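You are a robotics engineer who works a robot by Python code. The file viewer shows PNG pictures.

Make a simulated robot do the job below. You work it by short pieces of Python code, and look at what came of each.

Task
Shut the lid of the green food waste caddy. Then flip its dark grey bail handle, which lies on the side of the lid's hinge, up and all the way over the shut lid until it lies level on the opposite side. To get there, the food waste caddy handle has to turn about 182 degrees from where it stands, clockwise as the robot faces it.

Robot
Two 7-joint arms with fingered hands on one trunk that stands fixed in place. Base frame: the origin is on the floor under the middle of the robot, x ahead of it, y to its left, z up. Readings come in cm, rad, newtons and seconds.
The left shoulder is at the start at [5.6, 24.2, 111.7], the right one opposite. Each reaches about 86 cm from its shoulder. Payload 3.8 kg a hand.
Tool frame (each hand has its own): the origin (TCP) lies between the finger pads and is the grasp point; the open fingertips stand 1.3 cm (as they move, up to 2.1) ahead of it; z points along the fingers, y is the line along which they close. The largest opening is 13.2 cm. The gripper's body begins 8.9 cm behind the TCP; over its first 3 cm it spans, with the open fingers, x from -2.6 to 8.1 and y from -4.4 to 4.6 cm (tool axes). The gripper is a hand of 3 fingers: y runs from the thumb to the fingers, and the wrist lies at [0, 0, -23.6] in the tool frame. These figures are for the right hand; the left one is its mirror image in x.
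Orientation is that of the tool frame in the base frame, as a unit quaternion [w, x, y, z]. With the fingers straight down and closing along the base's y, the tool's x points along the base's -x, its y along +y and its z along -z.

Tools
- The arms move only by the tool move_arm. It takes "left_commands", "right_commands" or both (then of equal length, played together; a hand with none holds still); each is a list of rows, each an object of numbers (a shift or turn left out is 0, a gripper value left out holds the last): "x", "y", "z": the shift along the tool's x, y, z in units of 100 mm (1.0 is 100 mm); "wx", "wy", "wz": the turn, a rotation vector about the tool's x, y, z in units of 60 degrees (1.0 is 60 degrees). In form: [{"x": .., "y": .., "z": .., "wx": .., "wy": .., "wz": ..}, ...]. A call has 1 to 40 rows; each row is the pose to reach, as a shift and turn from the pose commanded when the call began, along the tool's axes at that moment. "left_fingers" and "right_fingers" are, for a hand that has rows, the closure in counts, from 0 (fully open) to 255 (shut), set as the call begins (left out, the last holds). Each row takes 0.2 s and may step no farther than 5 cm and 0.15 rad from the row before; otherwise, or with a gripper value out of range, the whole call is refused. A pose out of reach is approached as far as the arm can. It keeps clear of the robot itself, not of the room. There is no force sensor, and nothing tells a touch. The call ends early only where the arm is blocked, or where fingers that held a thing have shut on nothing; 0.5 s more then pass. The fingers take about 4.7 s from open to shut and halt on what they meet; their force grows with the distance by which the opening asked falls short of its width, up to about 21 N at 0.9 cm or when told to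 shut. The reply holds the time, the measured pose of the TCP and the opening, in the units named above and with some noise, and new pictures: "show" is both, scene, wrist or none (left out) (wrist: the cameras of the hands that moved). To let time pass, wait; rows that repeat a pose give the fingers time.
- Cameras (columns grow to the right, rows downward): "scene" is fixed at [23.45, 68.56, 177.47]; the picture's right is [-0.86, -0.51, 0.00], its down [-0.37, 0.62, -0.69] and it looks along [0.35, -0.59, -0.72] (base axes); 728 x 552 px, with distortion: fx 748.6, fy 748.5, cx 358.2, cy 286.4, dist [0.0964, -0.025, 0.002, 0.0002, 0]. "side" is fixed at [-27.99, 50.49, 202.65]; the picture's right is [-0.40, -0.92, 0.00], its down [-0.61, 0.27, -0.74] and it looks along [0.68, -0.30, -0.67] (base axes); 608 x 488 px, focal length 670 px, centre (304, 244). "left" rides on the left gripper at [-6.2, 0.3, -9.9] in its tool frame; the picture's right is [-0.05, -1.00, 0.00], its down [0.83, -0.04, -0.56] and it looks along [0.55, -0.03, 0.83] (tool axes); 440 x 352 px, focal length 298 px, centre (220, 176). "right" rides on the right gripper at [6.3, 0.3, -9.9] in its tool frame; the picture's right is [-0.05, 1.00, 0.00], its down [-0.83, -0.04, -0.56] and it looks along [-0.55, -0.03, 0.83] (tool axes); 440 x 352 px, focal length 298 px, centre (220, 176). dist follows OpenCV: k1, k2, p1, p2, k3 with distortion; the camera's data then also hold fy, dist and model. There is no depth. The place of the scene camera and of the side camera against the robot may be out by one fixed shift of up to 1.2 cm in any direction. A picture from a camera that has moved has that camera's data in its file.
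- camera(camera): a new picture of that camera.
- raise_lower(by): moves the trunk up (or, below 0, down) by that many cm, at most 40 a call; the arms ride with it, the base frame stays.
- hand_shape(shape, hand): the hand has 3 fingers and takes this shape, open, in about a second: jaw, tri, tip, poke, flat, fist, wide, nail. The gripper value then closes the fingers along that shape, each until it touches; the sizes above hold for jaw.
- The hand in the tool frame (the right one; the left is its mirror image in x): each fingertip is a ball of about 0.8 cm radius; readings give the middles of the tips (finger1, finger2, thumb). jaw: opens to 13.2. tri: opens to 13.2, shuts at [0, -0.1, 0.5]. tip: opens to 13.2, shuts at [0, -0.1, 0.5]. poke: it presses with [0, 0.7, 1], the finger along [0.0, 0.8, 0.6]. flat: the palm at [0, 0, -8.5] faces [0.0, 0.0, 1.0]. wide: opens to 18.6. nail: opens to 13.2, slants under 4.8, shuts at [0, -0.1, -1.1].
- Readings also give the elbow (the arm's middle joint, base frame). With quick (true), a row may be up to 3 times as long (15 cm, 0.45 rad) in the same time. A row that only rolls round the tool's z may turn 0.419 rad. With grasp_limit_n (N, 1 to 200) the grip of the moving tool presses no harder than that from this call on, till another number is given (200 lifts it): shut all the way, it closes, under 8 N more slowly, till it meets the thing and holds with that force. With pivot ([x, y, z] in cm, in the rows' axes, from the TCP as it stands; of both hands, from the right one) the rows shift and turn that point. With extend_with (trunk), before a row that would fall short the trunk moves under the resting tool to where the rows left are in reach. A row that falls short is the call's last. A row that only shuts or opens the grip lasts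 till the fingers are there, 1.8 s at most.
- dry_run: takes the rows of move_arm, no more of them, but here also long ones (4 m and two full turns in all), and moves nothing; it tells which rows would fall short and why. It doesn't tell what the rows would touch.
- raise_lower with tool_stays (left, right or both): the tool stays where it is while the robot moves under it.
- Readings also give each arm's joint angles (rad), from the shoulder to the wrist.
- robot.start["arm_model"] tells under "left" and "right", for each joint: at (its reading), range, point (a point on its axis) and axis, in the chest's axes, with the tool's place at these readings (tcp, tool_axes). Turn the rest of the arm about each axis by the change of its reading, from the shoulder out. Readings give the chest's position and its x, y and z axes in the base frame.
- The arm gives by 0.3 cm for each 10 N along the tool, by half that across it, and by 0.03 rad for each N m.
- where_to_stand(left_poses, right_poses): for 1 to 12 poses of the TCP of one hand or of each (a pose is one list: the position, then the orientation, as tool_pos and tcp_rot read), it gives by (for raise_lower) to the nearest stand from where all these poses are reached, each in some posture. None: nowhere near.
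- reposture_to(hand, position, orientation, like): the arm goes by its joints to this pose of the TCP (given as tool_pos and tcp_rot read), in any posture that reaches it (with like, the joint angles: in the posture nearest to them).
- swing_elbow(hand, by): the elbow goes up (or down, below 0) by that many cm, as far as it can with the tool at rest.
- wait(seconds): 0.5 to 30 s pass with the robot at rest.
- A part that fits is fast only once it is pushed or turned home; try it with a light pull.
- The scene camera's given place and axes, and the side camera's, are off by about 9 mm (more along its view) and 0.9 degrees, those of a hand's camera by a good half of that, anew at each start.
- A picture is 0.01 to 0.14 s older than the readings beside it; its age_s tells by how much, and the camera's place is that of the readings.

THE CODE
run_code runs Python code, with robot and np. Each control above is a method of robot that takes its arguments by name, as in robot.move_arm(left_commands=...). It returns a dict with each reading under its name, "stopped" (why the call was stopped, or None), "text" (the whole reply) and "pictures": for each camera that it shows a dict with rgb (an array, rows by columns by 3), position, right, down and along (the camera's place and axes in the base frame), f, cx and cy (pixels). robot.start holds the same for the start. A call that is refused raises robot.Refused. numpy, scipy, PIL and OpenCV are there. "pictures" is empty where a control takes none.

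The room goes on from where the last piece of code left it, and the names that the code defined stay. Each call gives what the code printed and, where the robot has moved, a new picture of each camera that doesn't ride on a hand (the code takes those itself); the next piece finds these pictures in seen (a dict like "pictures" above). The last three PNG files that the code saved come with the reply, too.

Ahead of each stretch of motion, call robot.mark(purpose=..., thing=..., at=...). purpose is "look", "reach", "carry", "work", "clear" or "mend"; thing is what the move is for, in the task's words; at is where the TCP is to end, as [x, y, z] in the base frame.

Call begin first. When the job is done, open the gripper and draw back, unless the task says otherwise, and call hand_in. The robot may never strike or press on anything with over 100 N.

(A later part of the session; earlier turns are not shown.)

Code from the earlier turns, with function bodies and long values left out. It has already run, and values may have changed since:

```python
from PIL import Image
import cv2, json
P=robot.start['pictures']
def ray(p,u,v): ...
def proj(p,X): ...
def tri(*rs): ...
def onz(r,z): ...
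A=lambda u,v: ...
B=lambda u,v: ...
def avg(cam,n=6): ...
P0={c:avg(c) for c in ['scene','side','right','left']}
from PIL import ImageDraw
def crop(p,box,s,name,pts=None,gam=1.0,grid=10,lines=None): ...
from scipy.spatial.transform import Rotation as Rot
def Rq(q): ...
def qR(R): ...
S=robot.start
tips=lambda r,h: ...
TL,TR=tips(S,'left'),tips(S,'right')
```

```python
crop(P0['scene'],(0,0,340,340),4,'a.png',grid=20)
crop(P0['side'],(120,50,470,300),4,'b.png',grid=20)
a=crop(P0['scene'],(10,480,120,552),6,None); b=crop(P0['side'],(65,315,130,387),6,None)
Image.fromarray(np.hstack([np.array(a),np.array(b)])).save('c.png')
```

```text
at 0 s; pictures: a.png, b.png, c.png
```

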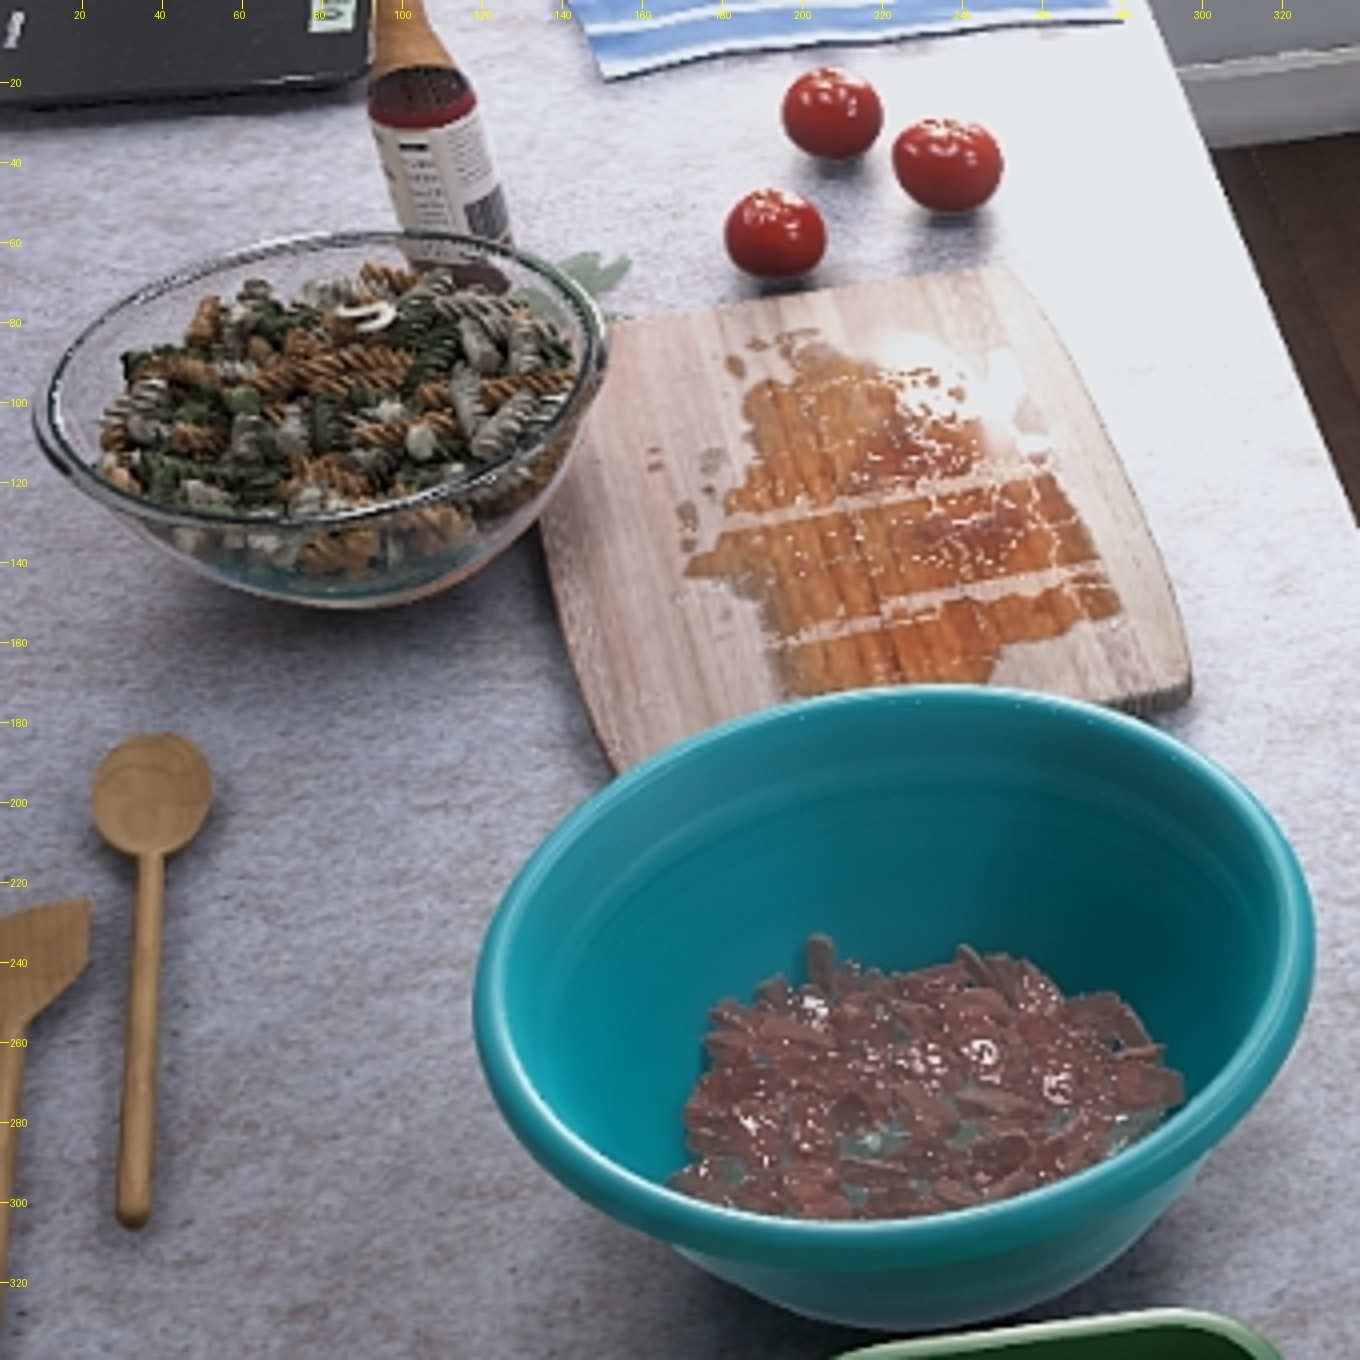

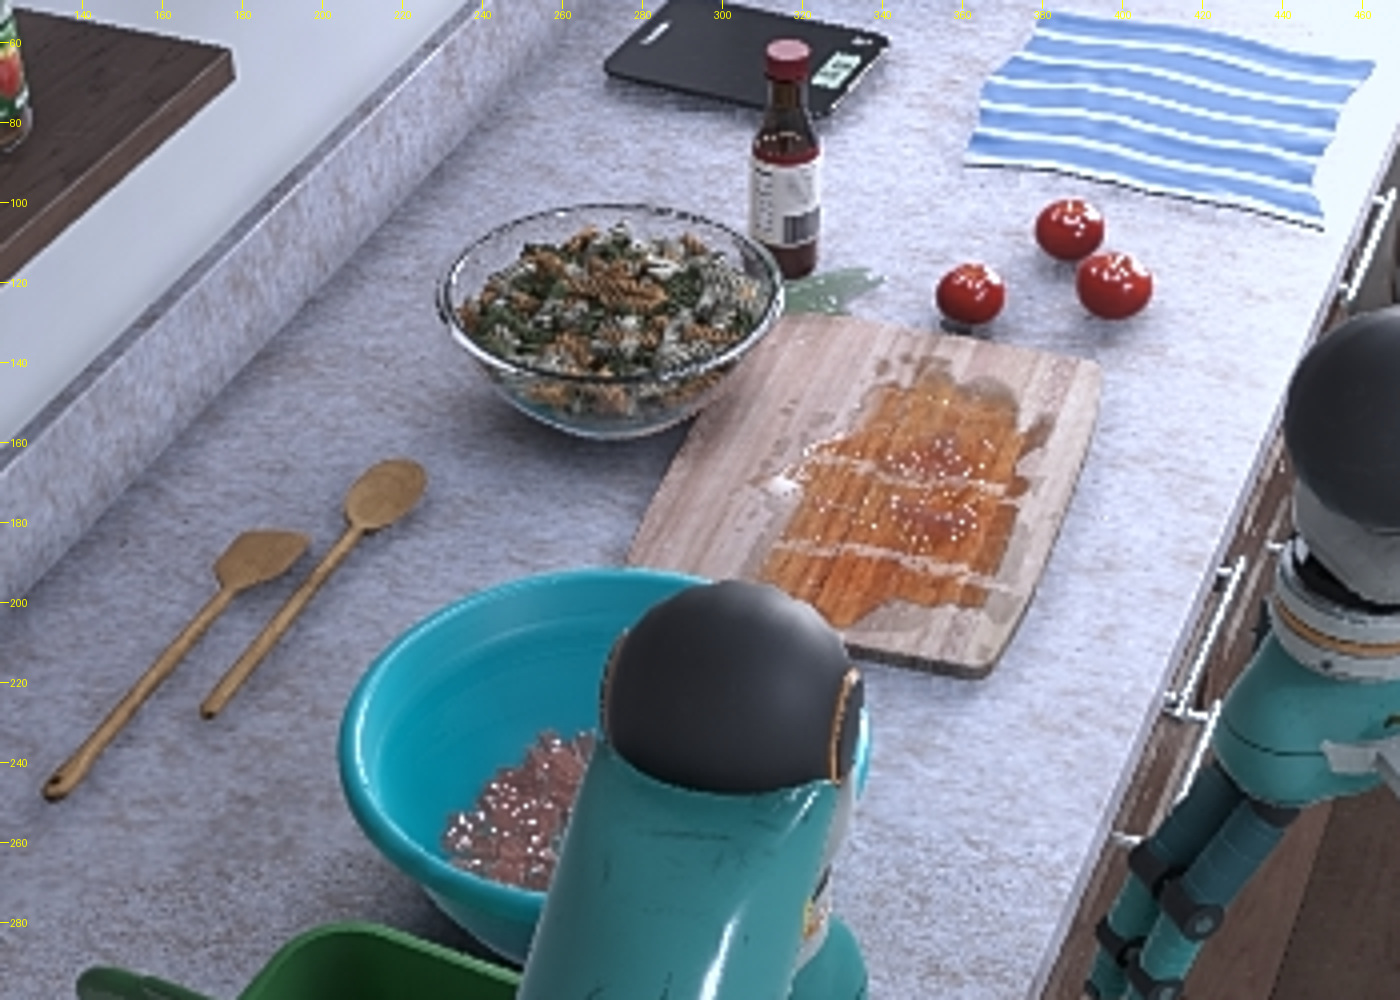

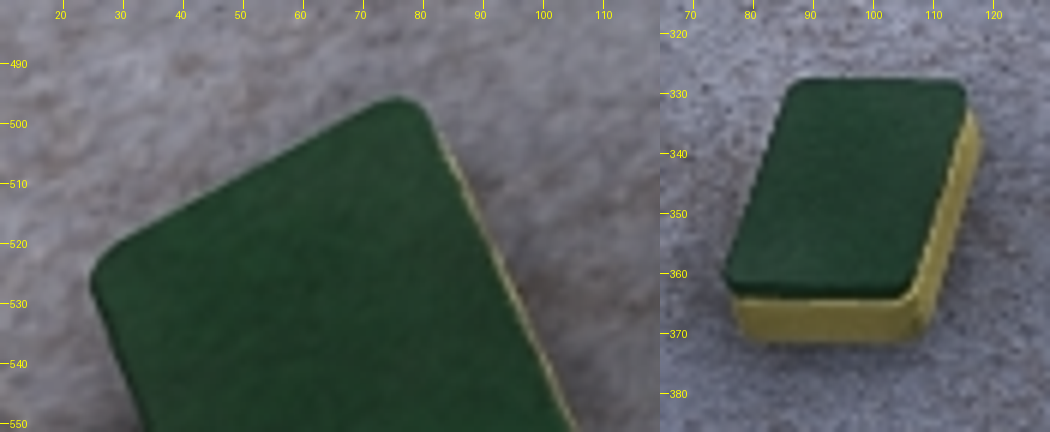

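```python
from scipy.optimize import least_squares
def cv(box,s): return lambda *pts:np.array([[box[0]+x/s-.5,box[1]+y/s-.5] for x,y in pts])
sc4=cv((0,0),4); sd4=cv((120,50),4); rt4=cv((40,200),4); sc6=cv((160,315),6); sd8=cv((130,270),8); rt7=cv((320,140),7)
IM={'sc0':('scene',P0['scene']),'sd0':('side',P0['side']),'r0':('right',P0['right'])}
ties=[{'sc0':sc4(a)[0],'sd0':sd4(b)[0]} for a,b in [((832,113),(1069,229)),((947,165),(1114,286)),((775,233),(970,293)),((604,80),(964,165)),((1123,21),(1324,229)),((152,794),(386,494)),((133,1215),(209,710))]]
ties+=[{'sc0':sc4((88,900))[0],'sd0':sd4((309,537))[0],'r0':rt4((980,578))[0]},{'sd0':sd4((58,780))[0],'r0':rt4((1312,434))[0]},
 {'sc0':sc4((1186,676))[0],'sd0':sd4((985,665))[0],'r0':rt4((445,347))[0]},{'sc0':(78.5,493),'sd0':(116.5,327.7)},{'sc0':(23.3,523.7),'sd0':(86.3,327.3)},
 {'sc0':sc4((820,937))[0],'r0':rt4((836,390))[0]}]
known=[('sc0',TL[0],(561,418.5)),('sc0',TL[1],(591.4,432.4)),('sd0',TL[2],(351,343.5)),('sd0',TR[0],(405,305)),('sd0',TR[1],(397.3,294.5)),('sd0',TR[2],(483,272.5))]
par0=dict(cx=58,cy=31,yaw=0.85,zr=108,a=6.5,b=5,r=2.3,zh=105,ha=7.8,hL=10,hr=1.5,hang=0.0,hv=0.,
  lang=1.85,lo=1.3,la=6.8,l0=0,l1=11.5,lr=2.8,tu=3.2,tv=9,tz=120,bx=77,by=12,bz=104,br=13,ex=40,eyaw=0.85,ez=93)
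def frame(m):
    U=np.array([np.cos(m['yaw']),np.sin(m['yaw']),0]); V=np.array([-U[1],U[0],0]); return np.array([m['cx'],m['cy'],0]),U,V,np.array([0,0,1.])
def rrect(a,b0,b1,r):
    out=[]
    for (x,y,t0) in [(a-r,b1-r,0),(-a+r,b1-r,90),(-a+r,b0+r,180),(a-r,b0+r,270)]:
        for t in np.radians(np.linspace(t0,t0+90,9)): out.append((x+r*np.cos(t),y+r*np.sin(t)))
    return np.array(out+out[:1])
def handle(m,ang):
    C,U,V,Z=frame(m); D=np.cos(ang)*V+np.sin(ang)*Z
    q=rrect(m['ha'],-5,m['hL'],m['hr'])[:18]; q=np.r_[[[m['ha'],0]],q,[[-m['ha'],0]]]
    return C+m['zh']*Z+m['hv']*V+q[:,:1]*U+q[:,1:]*D
def curves(m):
    C,U,V,Z=frame(m); c={}
    q=rrect(m['a'],-m['b'],m['b'],m['r']); c['rim']=C+m['zr']*Z+q[:,:1]*U+q[:,1:]*V
    c['handle']=handle(m,m['hang'])
    H=C+m['zr']*Z+(m['b']+.7)*V; D=-np.cos(m['lang'])*V+np.sin(m['lang'])*Z; N=np.sin(m['lang'])*V+np.cos(m['lang'])*Z
    q=rrect(m['la'],m['l0'],m['l1'],m['lr']); c['lid']=H+m['lo']*N+q[:,:1]*U+q[:,1:]*D
    c['tab']=np.array([C+s*m['tu']*U+m['tv']*V+m['tz']*Z for s in (1,-1)])
    t=np.linspace(0,2*np.pi,73); c['bowl']=np.c_[m['bx']+m['br']*np.cos(t),m['by']+m['br']*np.sin(t),0*t+m['bz']]
    n=np.array([np.cos(m['eyaw']),np.sin(m['eyaw']),0]); e=np.array([-n[1],n[0],0])
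    c['edge']=np.array([m['ex']*n+s*e+m['ez']*Z for s in np.linspace(-160,10,35)])
    return c
obs=[('sc0','rim',sc6((208,460),(204,300),(222,232),(280,180),(360,153),(560,127),(790,98),(870,110),(930,160),(955,240),(976,370))),
('sd0','rim',sd8((520,130),(570,107),(630,101),(690,113),(820,160),(940,205),(830,555))),
('r0','rim',rt7((660,432),(500,515),(340,600),(290,645),(273,695),(290,745),(370,830),(450,908),(520,937),(600,928),(780,853))),
('sc0','handle',sc6((146,760),(149,880),(168,948),(225,976),(400,950),(700,903),(1030,851),(1095,822),(1117,760),(1092,620),(1052,400))),
('sd0','handle',sd8((245,468),(200,525),(183,560),(205,598),(300,643),(500,720),(750,820))),
('r0','handle',rt7((420,372),(570,277))),
('sc0','lid',sc6((300,545),(600,500),(900,458),(1030,470),(1050,610),(960,658),(700,707),(400,753),(250,760),(150,730),(110,670),(130,590))),
('sd0','lid',sd8((130,222),(300,285),(480,352),(600,405),(690,470),(750,560),(770,638),(700,630),(550,572),(300,466),(200,400),(130,310),(85,235))),
('sc0','bowl',sc4((474,1000),(520,873),(620,775),(780,703),(930,684),(1120,712),(1250,795),(1314,930),(1280,1060),(560,1175))),
('sd0','bowl',sd4((339,750),(370,668),(470,597),(610,567),(700,576),(372,838),(871,735))),
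('r0','bowl',rt4((648,410),(690,497),(800,553),(930,570),(1100,535),(1200,470),(1242,370),(1200,280),(690,305))),
('sc0','edge',np.r_[sc4((1207,150),(1358,527)),[[508,550],[430,359]]]),
('sd0','edge',sd4((1030,985),(1180,640),(1340,285))),
('r0','edge',rt4((60,483),(300,255),(480,83)))]
pobs=[('sc0','tab',0,sc6((345,452))[0]),('sd0','tab',0,sd8((212,195))[0]),('sc0','tab',1,sc6((776,393))[0]),('sd0','tab',1,sd8((488,292))[0]),
 ('sc0','handle',-1,sc6((1048,378))[0]),('r0','handle',-1,rt7((388,392))[0])]
cams=['scene','side','right','left']
def corr(p,d):
    Rm=np.c_[p['right'],p['down'],p['along']]; q=dict(p)
    q['position']=np.array(p['position'])+Rm@d[:3]; R2=Rm@Rot.from_rotvec(d[3:]).as_matrix()
    q['right'],q['down'],q['along']=R2.T; return q
def pd(poly,pts):
    a=poly[:-1]; e=poly[1:]-a; w=pts[:,None]-a; t=np.clip((w*e).sum(2)/((e*e).sum(1)+1e-9),0,1)
    r=w-t[...,None]*e; d=np.linalg.norm(r,axis=2); i=d.argmin(1); k=np.arange(len(pts))
    return d[k,i]*np.sign(e[i,0]*r[k,i,1]-e[i,1]*r[k,i,0])
def priors(m): return [m['hv']/.1,(m['hang']+.02)/.03,(m['l0']+m['l1']-2*m['b']-1.4)/.3,(m['lo']-1.3)/.5]
def fit(par0):
    keys=list(par0); n=len(keys)
    X0=[tri(*[ray(IM[k][1],*uv) for k,uv in t.items()])[0] for t in ties]
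    def unpack(x):
        m=dict(zip(keys,x[:n])); D=dict(zip(cams,x[n:n+24].reshape(4,6))); return m,D,x[n+24:].reshape(-1,3)
    def res(x,verbose=False):
        m,D,X=unpack(x); Q={k:corr(p,D[c]) for k,(c,p) in IM.items()}; c=curves(m); r=[]
        for t,Xi in zip(ties,X): r.append(np.concatenate([proj(Q[k],Xi)[0]-uv for k,uv in t.items()])*.8)
        for k,Xi,uv in known: r.append((proj(Q[k],Xi)[0]-uv)*.8)
        for k,nm,pts in obs: r.append(pd(proj(Q[k],c[nm]),pts)*(.5 if nm in('bowl','lid') else 1))
        for k,nm,i,uv in pobs: r.append((proj(Q[k],c[nm][i])[0]-uv)*.6)
        for cn in cams: r.append(D[cn]/(np.array([.8,.8,1,.011,.011,.011]) if cn[0]=='s' else np.array([.3,.3,.4,.006,.006,.006])))
        r.append(np.array(priors(m)))
        if verbose:
            for a in r: print(np.round(a,1))
        return np.concatenate(r)
    s=least_squares(res,np.r_[list(par0.values()),np.zeros(24),np.ravel(X0)],x_scale='jac',loss='soft_l1',max_nfev=60)
    m,D,X=unpack(s.x); sd=np.sqrt(np.diag(np.linalg.pinv(s.jac.T@s.jac)))
    print({k:(round(float(v),2),round(float(e),2)) for (k,v),e in zip(m.items(),sd)}); print({k:v.round(3) for k,v in D.items()}); res(s.x,True)
    return m,D,X
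m,D,X=fit(par0); print(X.round(1))
L=list(curves(m).values())
crop(corr(P0['scene'],D['scene']),(160,315,360,490),5,'a.png',gam=.6,lines=L)
crop(corr(P0['side'],D['side']),(130,270,290,400),6,'b.png',gam=.6,lines=L)
crop(corr(P0['right'],D['right']),(200,100,440,352),4,'c.png',gam=.9,lines=L)
```

```text
{'cx': (61.06, 0.37), 'cy': (29.6, 0.3), 'yaw': (0.7, 0.01), 'zr': (106.35, 0.43), 'a': (7.25, 0.1), 'b': (6.04, 0.23), 'r': (-22.16, 15.72), 'zh': (103.41, 0.45), 'ha': (9.02, 0.1), 'hL': (10.26, 0.27), 'hr': (1.73, 0.24), 'hang': (-0.04, 0.03), 'hv': (-0.0, 0.1), 'lang': (1.87, 0.05), 'lo': (1.34, 0.37), 'la': (7.94, 0.15), 'l0': (0.8, 1.02), 'l1': (12.67, 0.88), 'lr': (-12.53, 20.16), 'tu': (3.38, 0.11), 'tv': (11.45, 0.4), 'tz': (119.89, 0.49), 'bx': (81.56, 0.63), 'by': (10.0, 0.36), 'bz': (103.42, 0.59), 'br': (15.17, 0.17), 'ex': (39.03, 0.3), 'eyaw': (0.78, 0.01), 'ez': (90.65, 0.89)}
{'scene': array([-0.597,  0.209, -0.454, -0.005, -0.   ,  0.002]), 'side': array([-0.011, -0.298,  0.591,  0.008,  0.005,  0.   ]), 'right': array([ 0.075,  0.272,  0.274, -0.006,  0.001,  0.001]), 'left': array([-0.,  0., -0.,  0.,  0.,  0.])}
[-0.  -0.1  0.   0.1]
[-0.  -0.1  0.   0.1]
[-0.  -0.1  0.   0.1]
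[ 0.1  0.1 -0.  -0.3]
[-0.  -0.1  0.   0.1]
[-0. -0. -0.  0.]
[-0.  -0.2 -0.1  0.3]
[-0.1  0.1  0.4  0.3 -0.   0.4]
[-0.   0.4 -0.1  0.4]
[ 0.   0.4  0.2 -0.2 -0.   0.3]
[ 0.   0.1  0.1 -0.1]
[ 0.  0.  0. -0.]
[-0.  -0.2  0.1 -0.3]
[-0.6 -0.6]
[0.3 0.1]
[0.4 0.2]
[-0.9  0.4]
[-0.8  0.2]
[ 0.5 -0.5]
[ 0.4  0.8 -2.4 -2.3  0.5  0.6  0.5 -3.2 -0.7  1.4  1.4]
[ 0.2 -2.7 -0.8  0.4  0.4  0.3 -1.9]
[-0.2  0.3  0.5 -1.7 -2.6  0.6  0.7  0.1 -3.6 -0.   0.9]
[ 0.5  0.2 -0.1  0.3 -0.  -0.2 -0.5 -0.1  0.2 -0.  -0.4]
[-0.3 -0.5  0.   0.3  0.9  0.2 -0.1]
[-0.1  0.3]
[-0.4 -0.6 -0.6  1.9  0.4  0.6 -0.3 -0.5  0.8 -0.1 -0.4  1.4]
[-0.  -0.2 -0.4 -0.   0.  -0.6  0.6 -0.3 -0.4 -0.1  0.2 -0.2  0.2]
[-0.6 -0.5  0.1  0.3 -0.  -0.2 -0.9 -0.6  0.2  0.3]
[-0.3 -0.3 -0.1  0.3  0.4  0.2 -0.1]
[ 0.2  0.3  0.2  0.6  0.6  0.5 -0.1  0.4  1.2]
[ 0.1 -0.  -0.4  0.3]
[ 1.   0.4 -1.6]
[ 0.6 -0.1 -0.7]
[-0.3  0.1]
[ 0.5 -0.3]
[-0.   0.1]
[-0.3  0.1]
[0.4 1. ]
[-0.8  0.4]
[-0.7  0.3 -0.5 -0.5 -0.   0.2]
[-0.  -0.4  0.6  0.7  0.5  0. ]
[ 0.2  0.9  0.7 -1.1  0.2  0.1]
[-0.  0. -0.  0.  0.  0.]
[-0.  -0.5 -0.   0.1]
[[134.3 -50.4  93.9]
 [125.8 -49.7  93.5]
 [128.9 -38.8  93.8]
 [150.9 -49.8  91.5]
 [129.2 -71.4  91.7]
 [123.6  10.1  92.4]
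 [105.9  27.9  92.1]
 [120.3  16.6  92.7]
 [102.9  38.2  92.2]
 [ 89.9 -19.7  92.4]
 [ 75.2  48.   94.8]
 [ 77.7  53.8  94.9]
 [ 90.7   5.2  95.7]]
at 0 s; pictures: a.png, b.png, c.png
```

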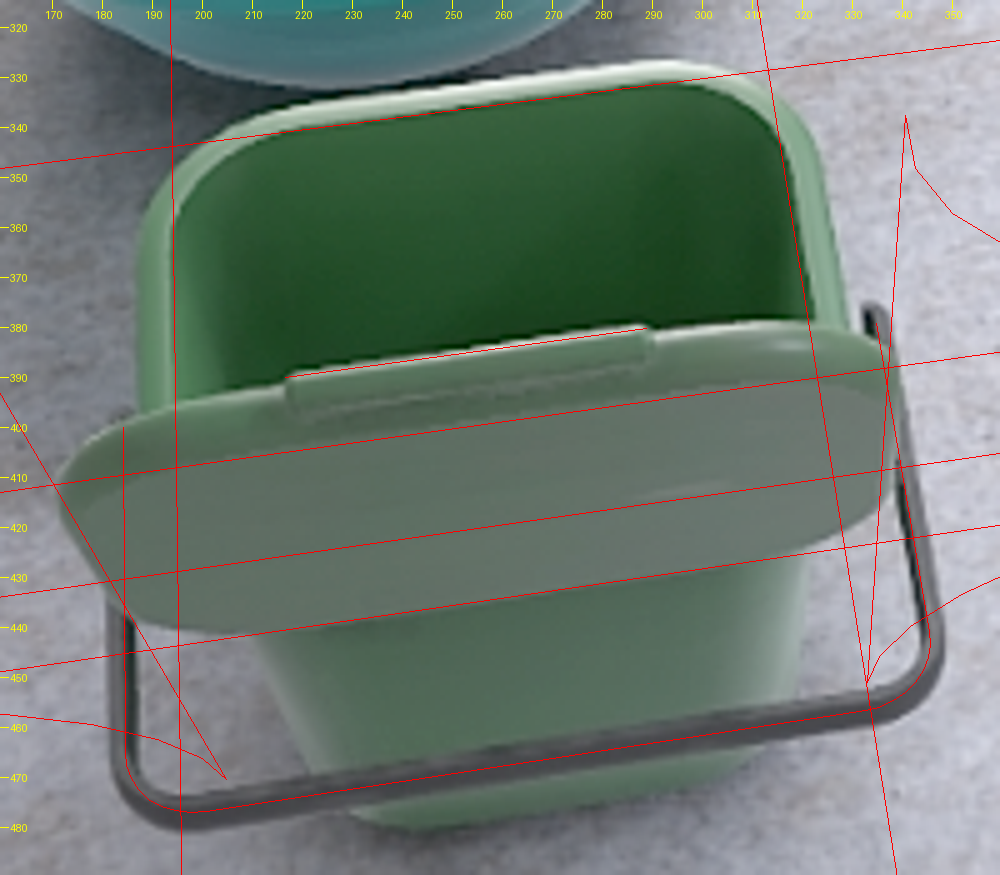

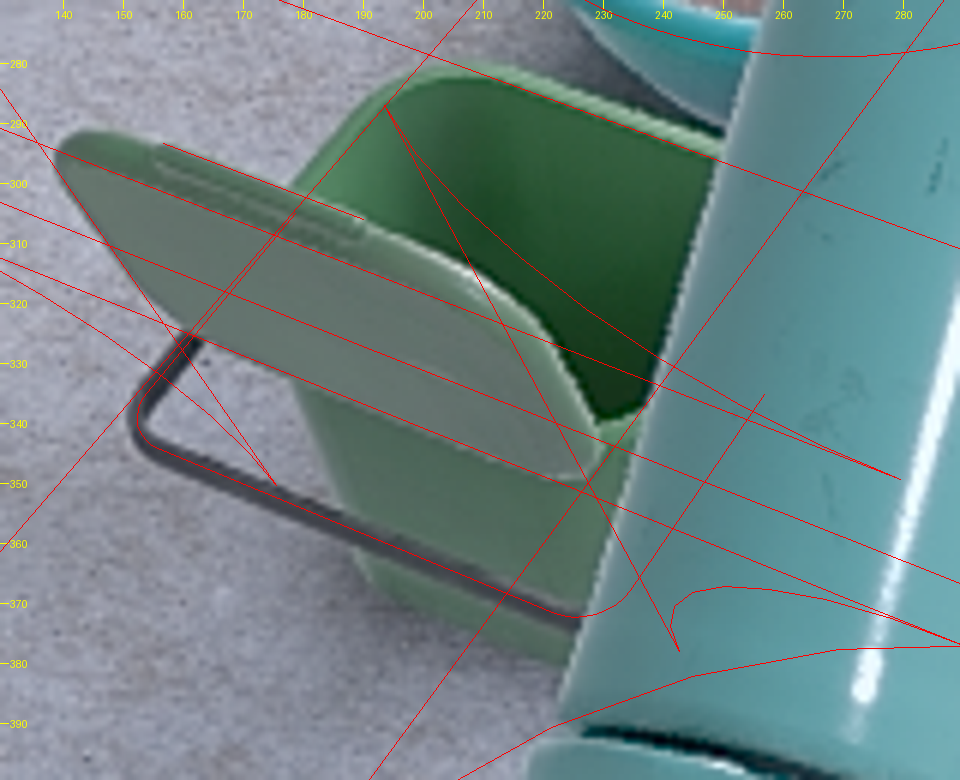

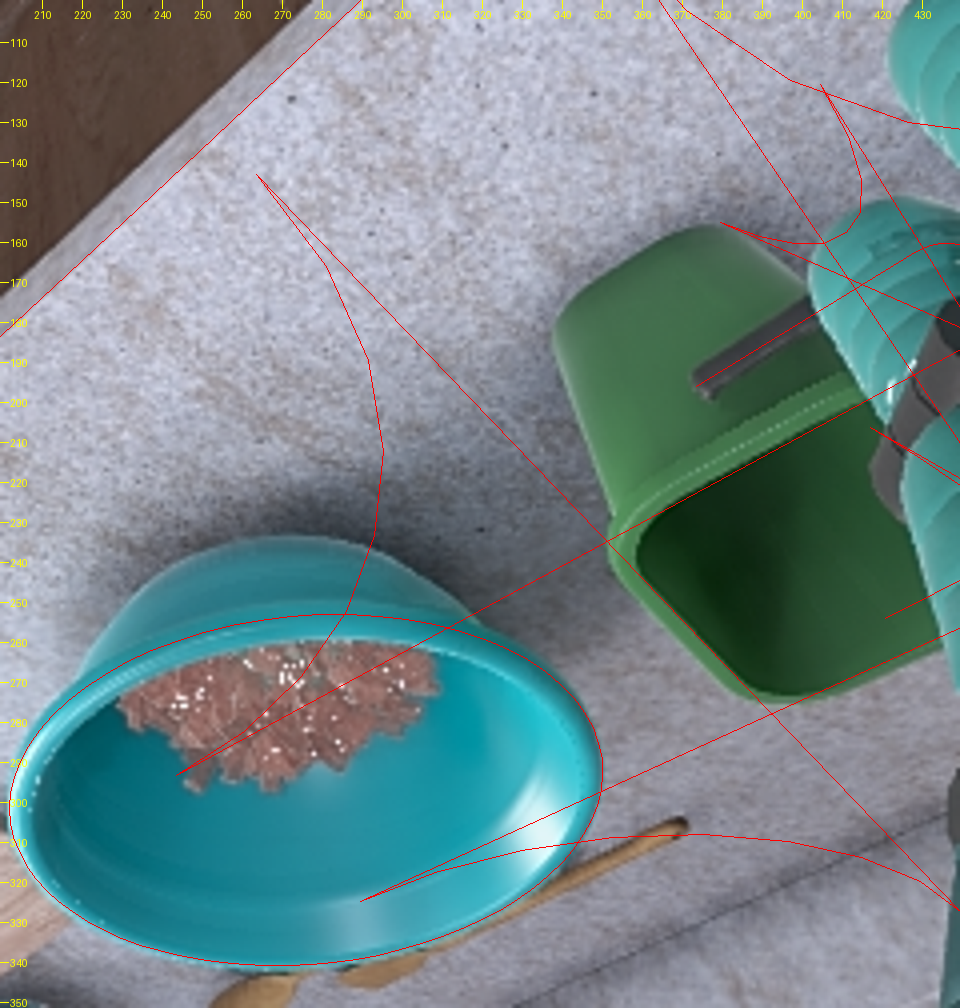

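```python
def priors(m): return [m['hv']/.1,(m['hang']+.03)/.02,(m['l0']+m['l1']-2*m['b']-1.4)/.3,(m['lo']-1.3)/.5,(m['r']-2.5)/.5,(m['lr']-3)/.5]
import io,contextlib
def qfit(p):
    b=io.StringIO()
    with contextlib.redirect_stdout(b): o=fit(p)
    print('\n'.join(b.getvalue().split('\n')[:2])); return o
m,D,X=qfit({**m,'r':2.5,'lr':3})
L=list(curves(m).values())
crop(corr(P0['scene'],D['scene']),(160,315,360,490),5,'a.png',gam=.6,lines=L)
crop(corr(P0['side'],D['side']),(130,270,290,400),6,'b.png',gam=.6,lines=L)
crop(corr(P0['right'],D['right']),(200,100,440,352),4,'c.png',gam=.9,lines=L)
C,U,V,Z=frame(m); print(C,U,V)
print('bowl in caddy frame',(np.array([m['bx'],m['by'],0])-C)@np.c_[U,V])
print(handle(m,0)[[0,5,9,10,14,19]].round(1),handle(m,np.pi)[[0,5,9,10,14,19]].round(1))
```

```text
{'cx': (61.13, 0.35), 'cy': (29.58, 0.28), 'yaw': (0.71, 0.01), 'zr': (106.12, 0.42), 'a': (7.41, 0.08), 'b': (6.12, 0.15), 'r': (3.14, 0.23), 'zh': (103.19, 0.43), 'ha': (9.06, 0.09), 'hL': (10.26, 0.22), 'hr': (1.77, 0.25), 'hang': (-0.04, 0.02), 'hv': (0.0, 0.09), 'lang': (1.87, 0.03), 'lo': (1.29, 0.27), 'la': (7.98, 0.16), 'l0': (0.55, 0.7), 'l1': (13.05, 0.66), 'lr': (3.2, 0.47), 'tu': (3.37, 0.11), 'tv': (11.6, 0.37), 'tz': (119.93, 0.49), 'bx': (81.68, 0.62), 'by': (9.9, 0.36), 'bz': (103.14, 0.58), 'br': (15.2, 0.17), 'ex': (38.92, 0.29), 'eyaw': (0.78, 0.01), 'ez': (90.37, 0.87)}
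{'scene': array([-0.628,  0.164, -0.452, -0.006,  0.   ,  0.001]), 'side': array([-0.154, -0.445,  0.571,  0.006,  0.006, -0.   ]), 'right': array([ 0.019,  0.241,  0.449, -0.005,  0.   ,  0.001]), 'left': array([-0., -0., -0., -0.,  0., -0.])}
[61.13454982 29.58057002  0.        ] [0.76088743 0.6488839  0.        ] [-0.6488839   0.76088743  0.        ]
bowl in caddy frame [  2.86584874 -28.3063585 ]
[[ 68.   35.5 103.2]
 [ 61.3  42.5 103.2]
 [ 60.   42.1 103.2]
 [ 48.9  32.7 103.2]
 [ 48.3  31.5 103.2]
 [ 54.2  23.7 103.2]] [[ 68.   35.5 103.2]
 [ 74.   27.7 103.2]
 [ 73.3  26.5 103.2]
 [ 62.2  17.  103.2]
 [ 61.   16.6 103.2]
 [ 54.2  23.7 103.2]]
at 0 s; pictures: a.png, b.png, c.png
```

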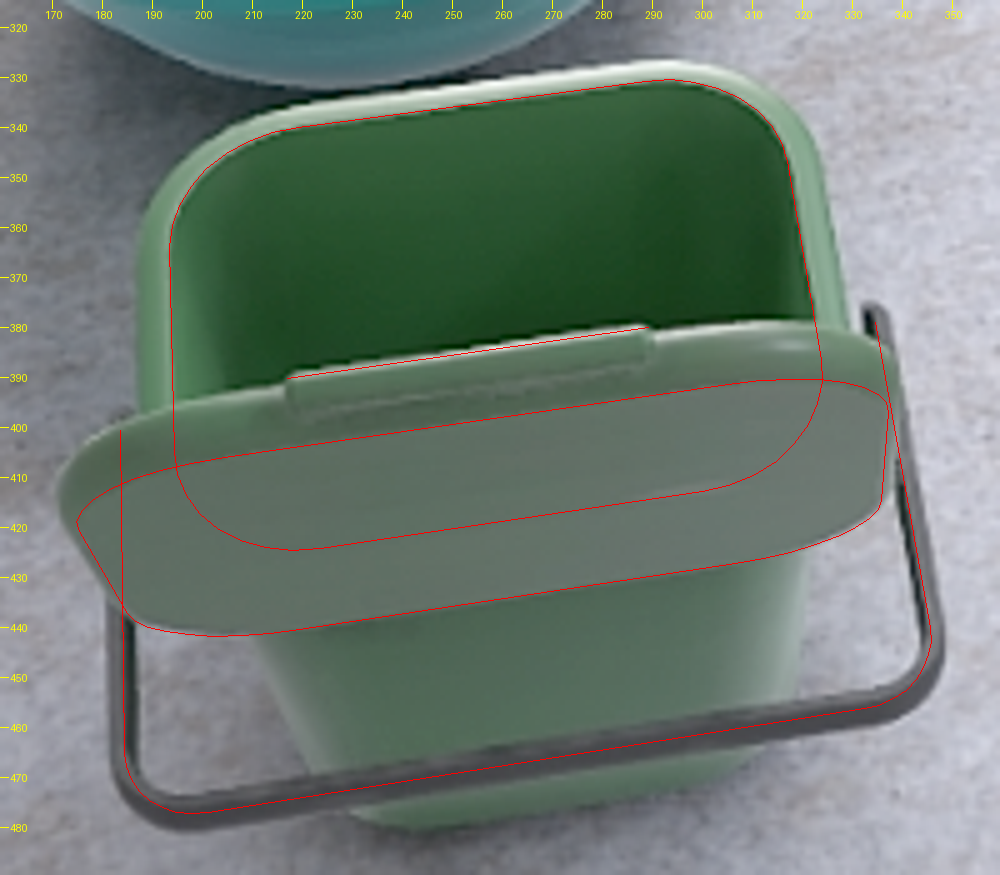

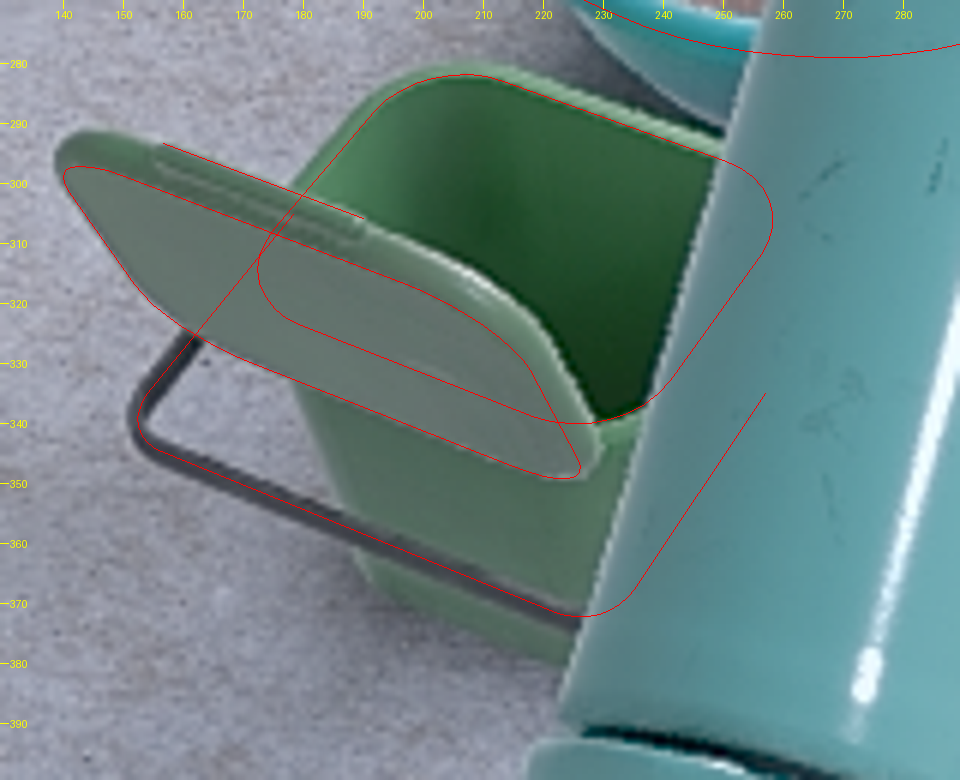

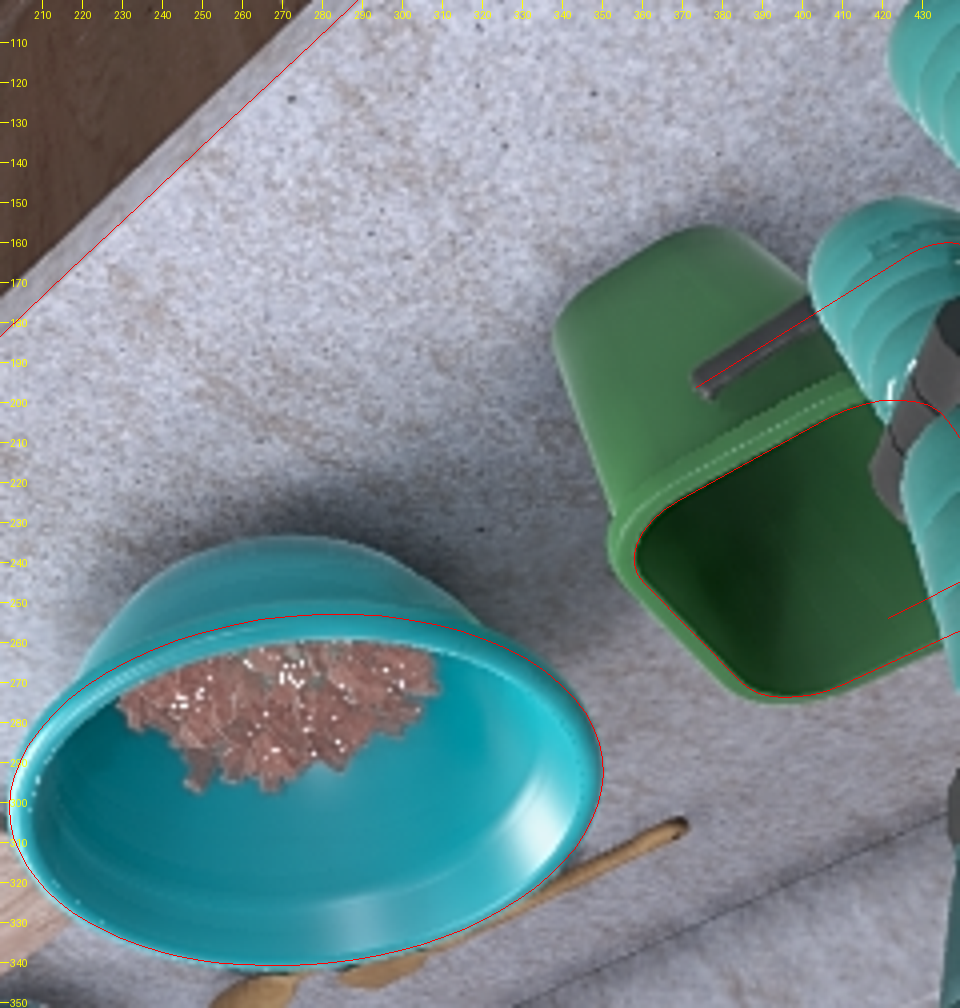

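```python
from scipy.spatial.transform import Slerp
from scipy.interpolate import CubicSpline, PchipInterpolator
def W(u,v,z): return C+u*U+v*V+z*Z
def toC(p): return ((np.array(p)-C)@np.c_[U,V,Z]).round(2)
def ori(roll,tilt=0):
    R0=np.c_[-Z,V,U]
    return Rot.from_rotvec(V*np.radians(tilt)).as_matrix()@R0@Rot.from_rotvec([0,0,np.radians(roll)]).as_matrix()
def rows(p0,R0,poses):
    out=[]
    for p,R in poses:
        d=R0.T@(p-p0)/10; w=Rot.from_matrix(R0.T@R).as_rotvec()/np.radians(60)
        out.append(dict(zip(['x','y','z','wx','wy','wz'],map(float,np.r_[d,w]))))
    return out
def seg(a,b,dp=3.,dr=.13):
    n=int(max(1,np.ceil(np.linalg.norm(b[0]-a[0])/dp),np.ceil(Rot.from_matrix(a[1].T@b[1]).magnitude()/dr)))
    s=Slerp([0,1],Rot.from_matrix([a[1],b[1]]))
    return [(a[0]+(b[0]-a[0])*t,s(t).as_matrix()) for t in np.arange(1,n+1)/n]
cur=(np.array(S['right_tool_pos']),Rq(S['right_tcp_rot']))
def lidpt(ang,u,d,n):
    a=np.radians(ang); return W(u,m['b']+.7,m['zr'])+d*(-np.cos(a)*V+np.sin(a)*Z)+n*(np.sin(a)*V+np.cos(a)*Z)
def hpt(ang,u,r,n=0):
    a=np.radians(ang); return W(u,r*np.cos(a)-n*np.sin(a),m['zh']+r*np.sin(a)+n*np.cos(a))
way=[(W(-17,-3,116),ori(-10,45)),(lidpt(107,-13,11,.6),ori(-17,30))]+[(lidpt(a,-7.5,9,.6),ori(90-a,30)) for a in (107,70,35,0)]
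way+=[(W(-13,0,110),ori(90,15)),(hpt(0,-13,9.5),ori(90))]+[(hpt(a,-8.5,9.5),ori(90+a)) for a in (0,30,60,90,120,150,182)]
r=robot.dry_run(right_commands=rows(*cur,way)); print(r['text']); print(r.keys())
# finger joints in tool frame
q=corr(P0['side'],D['side'])
for uv in [(420,280.5),(411,297.8),(441,252)]:
    o,d=ray(q,*uv); p=o+d*((30.41-2.2)-o[0])/d[0]; print((cur[1].T@(p-cur[0])).round(1))
for uv in [(344.3,327.6),(352,338.7)]:
    o,d=ray(q,*uv); p=o+d*((25.76-1.0)-o[0])/d[0]; print((cur[1].T@(p-S['left_tool_pos'])).round(1))
```

```text
right hand would fall short: row 2, 14 (row 2: the arm would meet the other arm; short by 0.6 cm and 0.017 rad; another posture of the arm reaches the last pose; with extend_with the robot looks for a place from which the rows are in reach)
right fingertips at the last pose, as now bent (base frame): [[61.8, 16.5, 95.4], [60.2, 18.3, 95.5], [61.3, 16.9, 110.4]]
dict_keys(['stopped', 'text', 'right hand would fall short', 'right fingertips at the last pose, as now bent (base frame)', 'pictures'])
[ 2.2  6.1 -5.1]
[ 2.2  7.2 -2. ]
[ 2.2  3.3 -9.6]
[ 1.  -5.6 -4.9]
[ 1.  -6.9 -2. ]
at 0 s; pictures: scene, side
```

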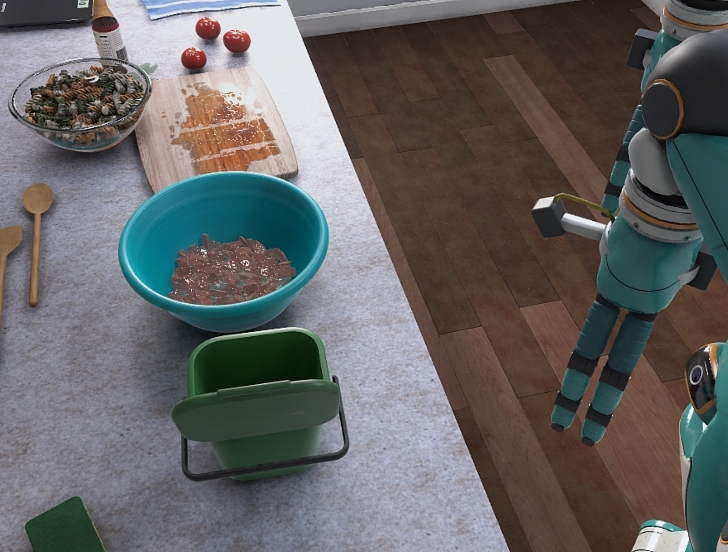

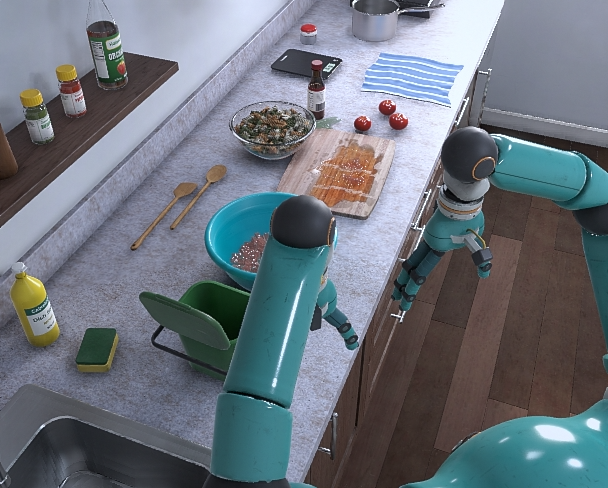

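```python
AM=S['arm_model']
def fk(h,q,rd=S):
    a=AM[h]; Rc=np.array(rd['chest axes']).T; pc=np.array(rd['chest position'])
    R=np.eye(3); t=np.zeros(3); pts=[]; ax=[]
    for i in range(7):
        p=np.array(a['point'][i]); w=np.array(a['axis'][i]); w=w/np.linalg.norm(w)
        pts.append(pc+Rc@(R@p+t)); ax.append(Rc@R@w)
        Ri=Rot.from_rotvec(w*(q[i]-a['at'][i])).as_matrix(); t=t+R@(p-Ri@p); R=R@Ri
    return pc+Rc@(R@a['tcp']+t),Rc@R@np.array(a['tool_axes']).T,np.array(pts),np.array(ax)
def track(h,q,poses):
    q=np.array(q,float); lo,hi=np.array(AM[h]['range']).T; out=[]
    for tgt in poses:
        for p,R in seg(fk(h,q)[:2],tgt,1,.05):
            for it in range(6):
                pp,RR,pts,ax=fk(h,q); e=np.r_[(p-pp)/30,Rot.from_matrix(R@RR.T).as_rotvec()]
                J=np.r_[np.cross(ax,pp-pts).T/30,ax.T]
                for k in range(2):
                    dq=J.T@np.linalg.solve(J@J.T+1e-3*np.eye(6),e); bad=(q+dq<lo)|(q+dq>hi)
                    if k==0: J[:,bad]=0
                q=np.clip(q+dq,lo,hi)
        out.append(q.copy()); print(q.round(2),round(np.linalg.norm(e),3),'elbow',pts[3].round(0),'wrist',pts[5].round(0))
    return out
_=track('right',S['right_joint angles'],way)
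for t0,t1,t2 in [(0,0,0),(10,35,0),(15,35,0)]:
    way=[(W(-17,-3,116),ori(-10,30)),(lidpt(107,-13,9.5,.6),ori(-17,t0))]+[(lidpt(a,-7.5,9,.6),ori(90-a,t1+(t0-t1)*a/107)) for a in (107,70,35,0)]
    way+=[(W(-13,0,110),ori(90,15)),(hpt(0,-13,9.5),ori(90))]+[(hpt(a,-8.5,9.5),ori(90+a)) for a in (0,30,60,90,120,150,182)]
    print(t0,t1,robot.dry_run(right_commands=rows(*cur,way))['text'])
```

```text
[ 2.33  0.63 -1.26  1.68  1.4  -1.19 -0.75] 0.0 elbow [ 36. -24. 129.] wrist [ 37.   5. 133.]
[ 2.45  0.32 -1.33  1.62  1.02 -1.14 -0.46] 0.0 elbow [ 34. -14. 129.] wrist [ 29.  16. 128.]
[ 2.4   0.22 -1.37  1.4   1.01 -1.03 -0.57] 0.0 elbow [ 34. -11. 127.] wrist [ 33.  19. 126.]
[ 2.25  0.32 -1.25  1.46  0.94 -1.08 -0.06] 0.0 elbow [ 37. -15. 124.] wrist [ 37.  15. 127.]
[ 2.06  0.37 -1.14  1.53  0.83 -1.12  0.45] 0.0 elbow [ 39. -18. 118.] wrist [ 40.  11. 124.]
[ 1.85  0.34 -1.03  1.57  0.66 -1.16  0.96] 0.0 elbow [ 39. -19. 111.] wrist [ 41.  10. 119.]
[ 1.75  0.4  -1.04  1.93  0.31 -1.25  1.19] 0.0 elbow [ 39. -22. 109.] wrist [ 34.   6. 116.]
[ 1.57  0.13 -1.29  1.81 -0.34 -1.25  1.43] 0.0 elbow [ 36. -15. 100.] wrist [ 27.  13. 103.]
[ 1.61  0.08 -1.26  1.62 -0.32 -1.12  1.46] 0.0 elbow [ 35. -13. 101.] wrist [ 31.  16. 103.]
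[ 1.52  0.04 -1.04  1.67 -0.28 -1.09  1.69] 0.0 elbow [ 34. -13.  99.] wrist [ 31.  15. 108.]
[ 1.41 -0.   -0.82  1.72 -0.21 -1.05  1.92] 0.0 elbow [ 33. -13.  96.] wrist [ 34.  12. 111.]
[ 1.29 -0.06 -0.6   1.75 -0.12 -0.99  2.14] 0.0 elbow [ 31. -13.  93.] wrist [ 37.   9. 113.]
[ 1.16 -0.14 -0.41  1.76 -0.02 -0.91  2.35] 0.0 elbow [ 28. -12.  90.] wrist [ 40.   5. 111.]
[ 1.04 -0.24 -0.25  1.74  0.1  -0.82  2.55] 0.0 elbow [ 24. -11.  88.] wrist [ 42.   2. 108.]
[ 0.9  -0.39 -0.11  1.69  0.22 -0.73  2.75] 0.0 elbow [19. -8. 87.] wrist [ 43.   2. 103.]
0 0 right hand would fall short: row 14 (row 14: the arm is stretched; short by 2.8 cm and 3.403 rad; another posture of the arm reaches the last pose; with extend_with the robot looks for a place from which the rows are in reach)
right fingertips at the last pose, as now bent (base frame): [[61.8, 16.5, 95.4], [60.2, 18.3, 95.5], [61.3, 16.9, 110.4]]
10 35 right hand would fall short: row 14 (row 14: the arm is stretched; short by 2.8 cm and 3.421 rad; another posture of the arm reaches the last pose; with extend_with the robot looks for a place from which the rows are in reach)
right fingertips at the last pose, as now bent (base frame): [[61.8, 16.5, 95.4], [60.2, 18.3, 95.5], [61.3, 16.9, 110.4]]
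15 35 right hand would fall short: row 14 (row 14: the arm is stretched; short by 2.8 cm and 3.421 rad; another posture of the arm reaches the last pose; with extend_with the robot looks for a place from which the rows are in reach)
right fingertips at the last pose, as now bent (base frame): [[61.8, 16.5, 95.4], [60.2, 18.3, 95.5], [61.3, 16.9, 110.4]]
at 0 s; pictures: scene, side
```

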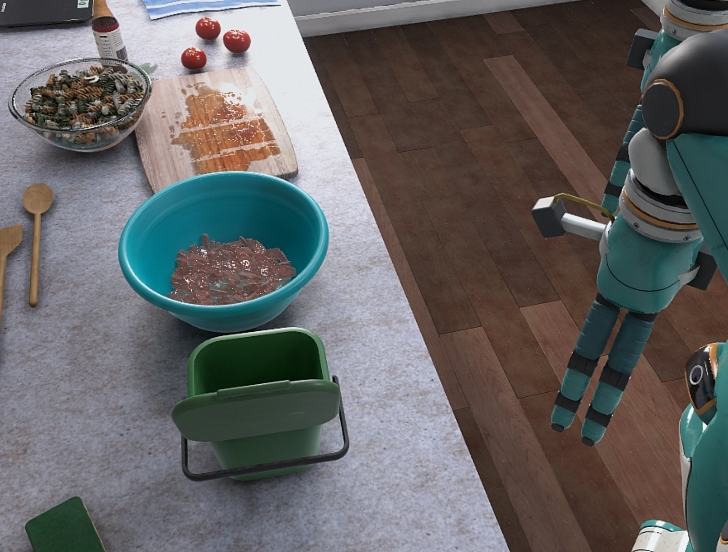

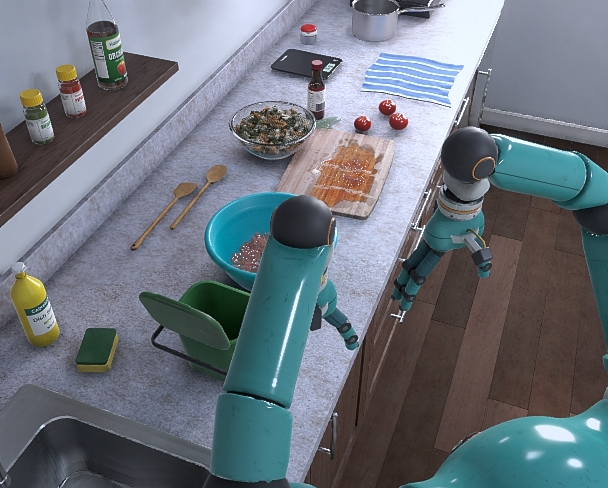

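```python
def rows(p0,R0,poses):
    out=[]; prev=np.zeros(3)
    for p,R in poses:
        d=R0.T@(p-p0)/10; w=Rot.from_matrix(R0.T@R).as_rotvec(); n=np.linalg.norm(w)
        if n>1e-6:
            w2=w*(1-2*np.pi/n)
            if np.linalg.norm(w2-prev)<np.linalg.norm(w-prev): w=w2
        prev=w
        out.append(dict(zip(['x','y','z','wx','wy','wz'],map(float,np.r_[d,w/np.radians(60)]))))
    return out
for t0,t1,last in [(10,35,182),(10,35,195),(10,35,210)]:
    way=[(W(-17,-3,116),ori(-10,30)),(lidpt(107,-13,9.5,.6),ori(-17,t0))]+[(lidpt(a,-7.5,9,.6),ori(90-a,t1+(t0-t1)*a/107)) for a in (107,70,35,0)]
    way+=[(W(-13,0,110),ori(90,15)),(hpt(0,-13,9.5),ori(90))]+[(hpt(a,-8.5,9.5),ori(90+a)) for a in np.linspace(0,last,14)]
    print(t0,t1,last,len(way),robot.dry_run(right_commands=rows(*cur,way))['text'])
```

```text
10 35 182 22 every row is in reach
right fingertips at the last pose, as now bent (base frame): [[61.8, 16.5, 95.4], [60.2, 18.3, 95.5], [61.3, 16.9, 110.4]]
10 35 195 22 right hand would fall short: row 22 (row 22: the arm would meet the robot's body; short by 0.7 cm and 0.07 rad; another posture of the arm reaches the last pose; with extend_with the robot looks for a place from which the rows are in reach)
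right fingertips at the last pose, as now bent (base frame): [[60.5, 18.0, 93.3], [59.0, 19.8, 93.9], [62.2, 15.9, 108.0]]
10 35 210 22 right hand would fall short: row 21, 22 (row 21: the arm would meet the robot's body; short by 0.6 cm and 0.052 rad; another posture of the arm reaches the last pose; with extend_with the robot looks for a place from which the rows are in reach)
right fingertips at the last pose, as now bent (base frame): [[58.6, 20.2, 91.4], [57.3, 21.8, 92.6], [62.7, 15.2, 104.9]]
at 0 s; pictures: scene, side
```

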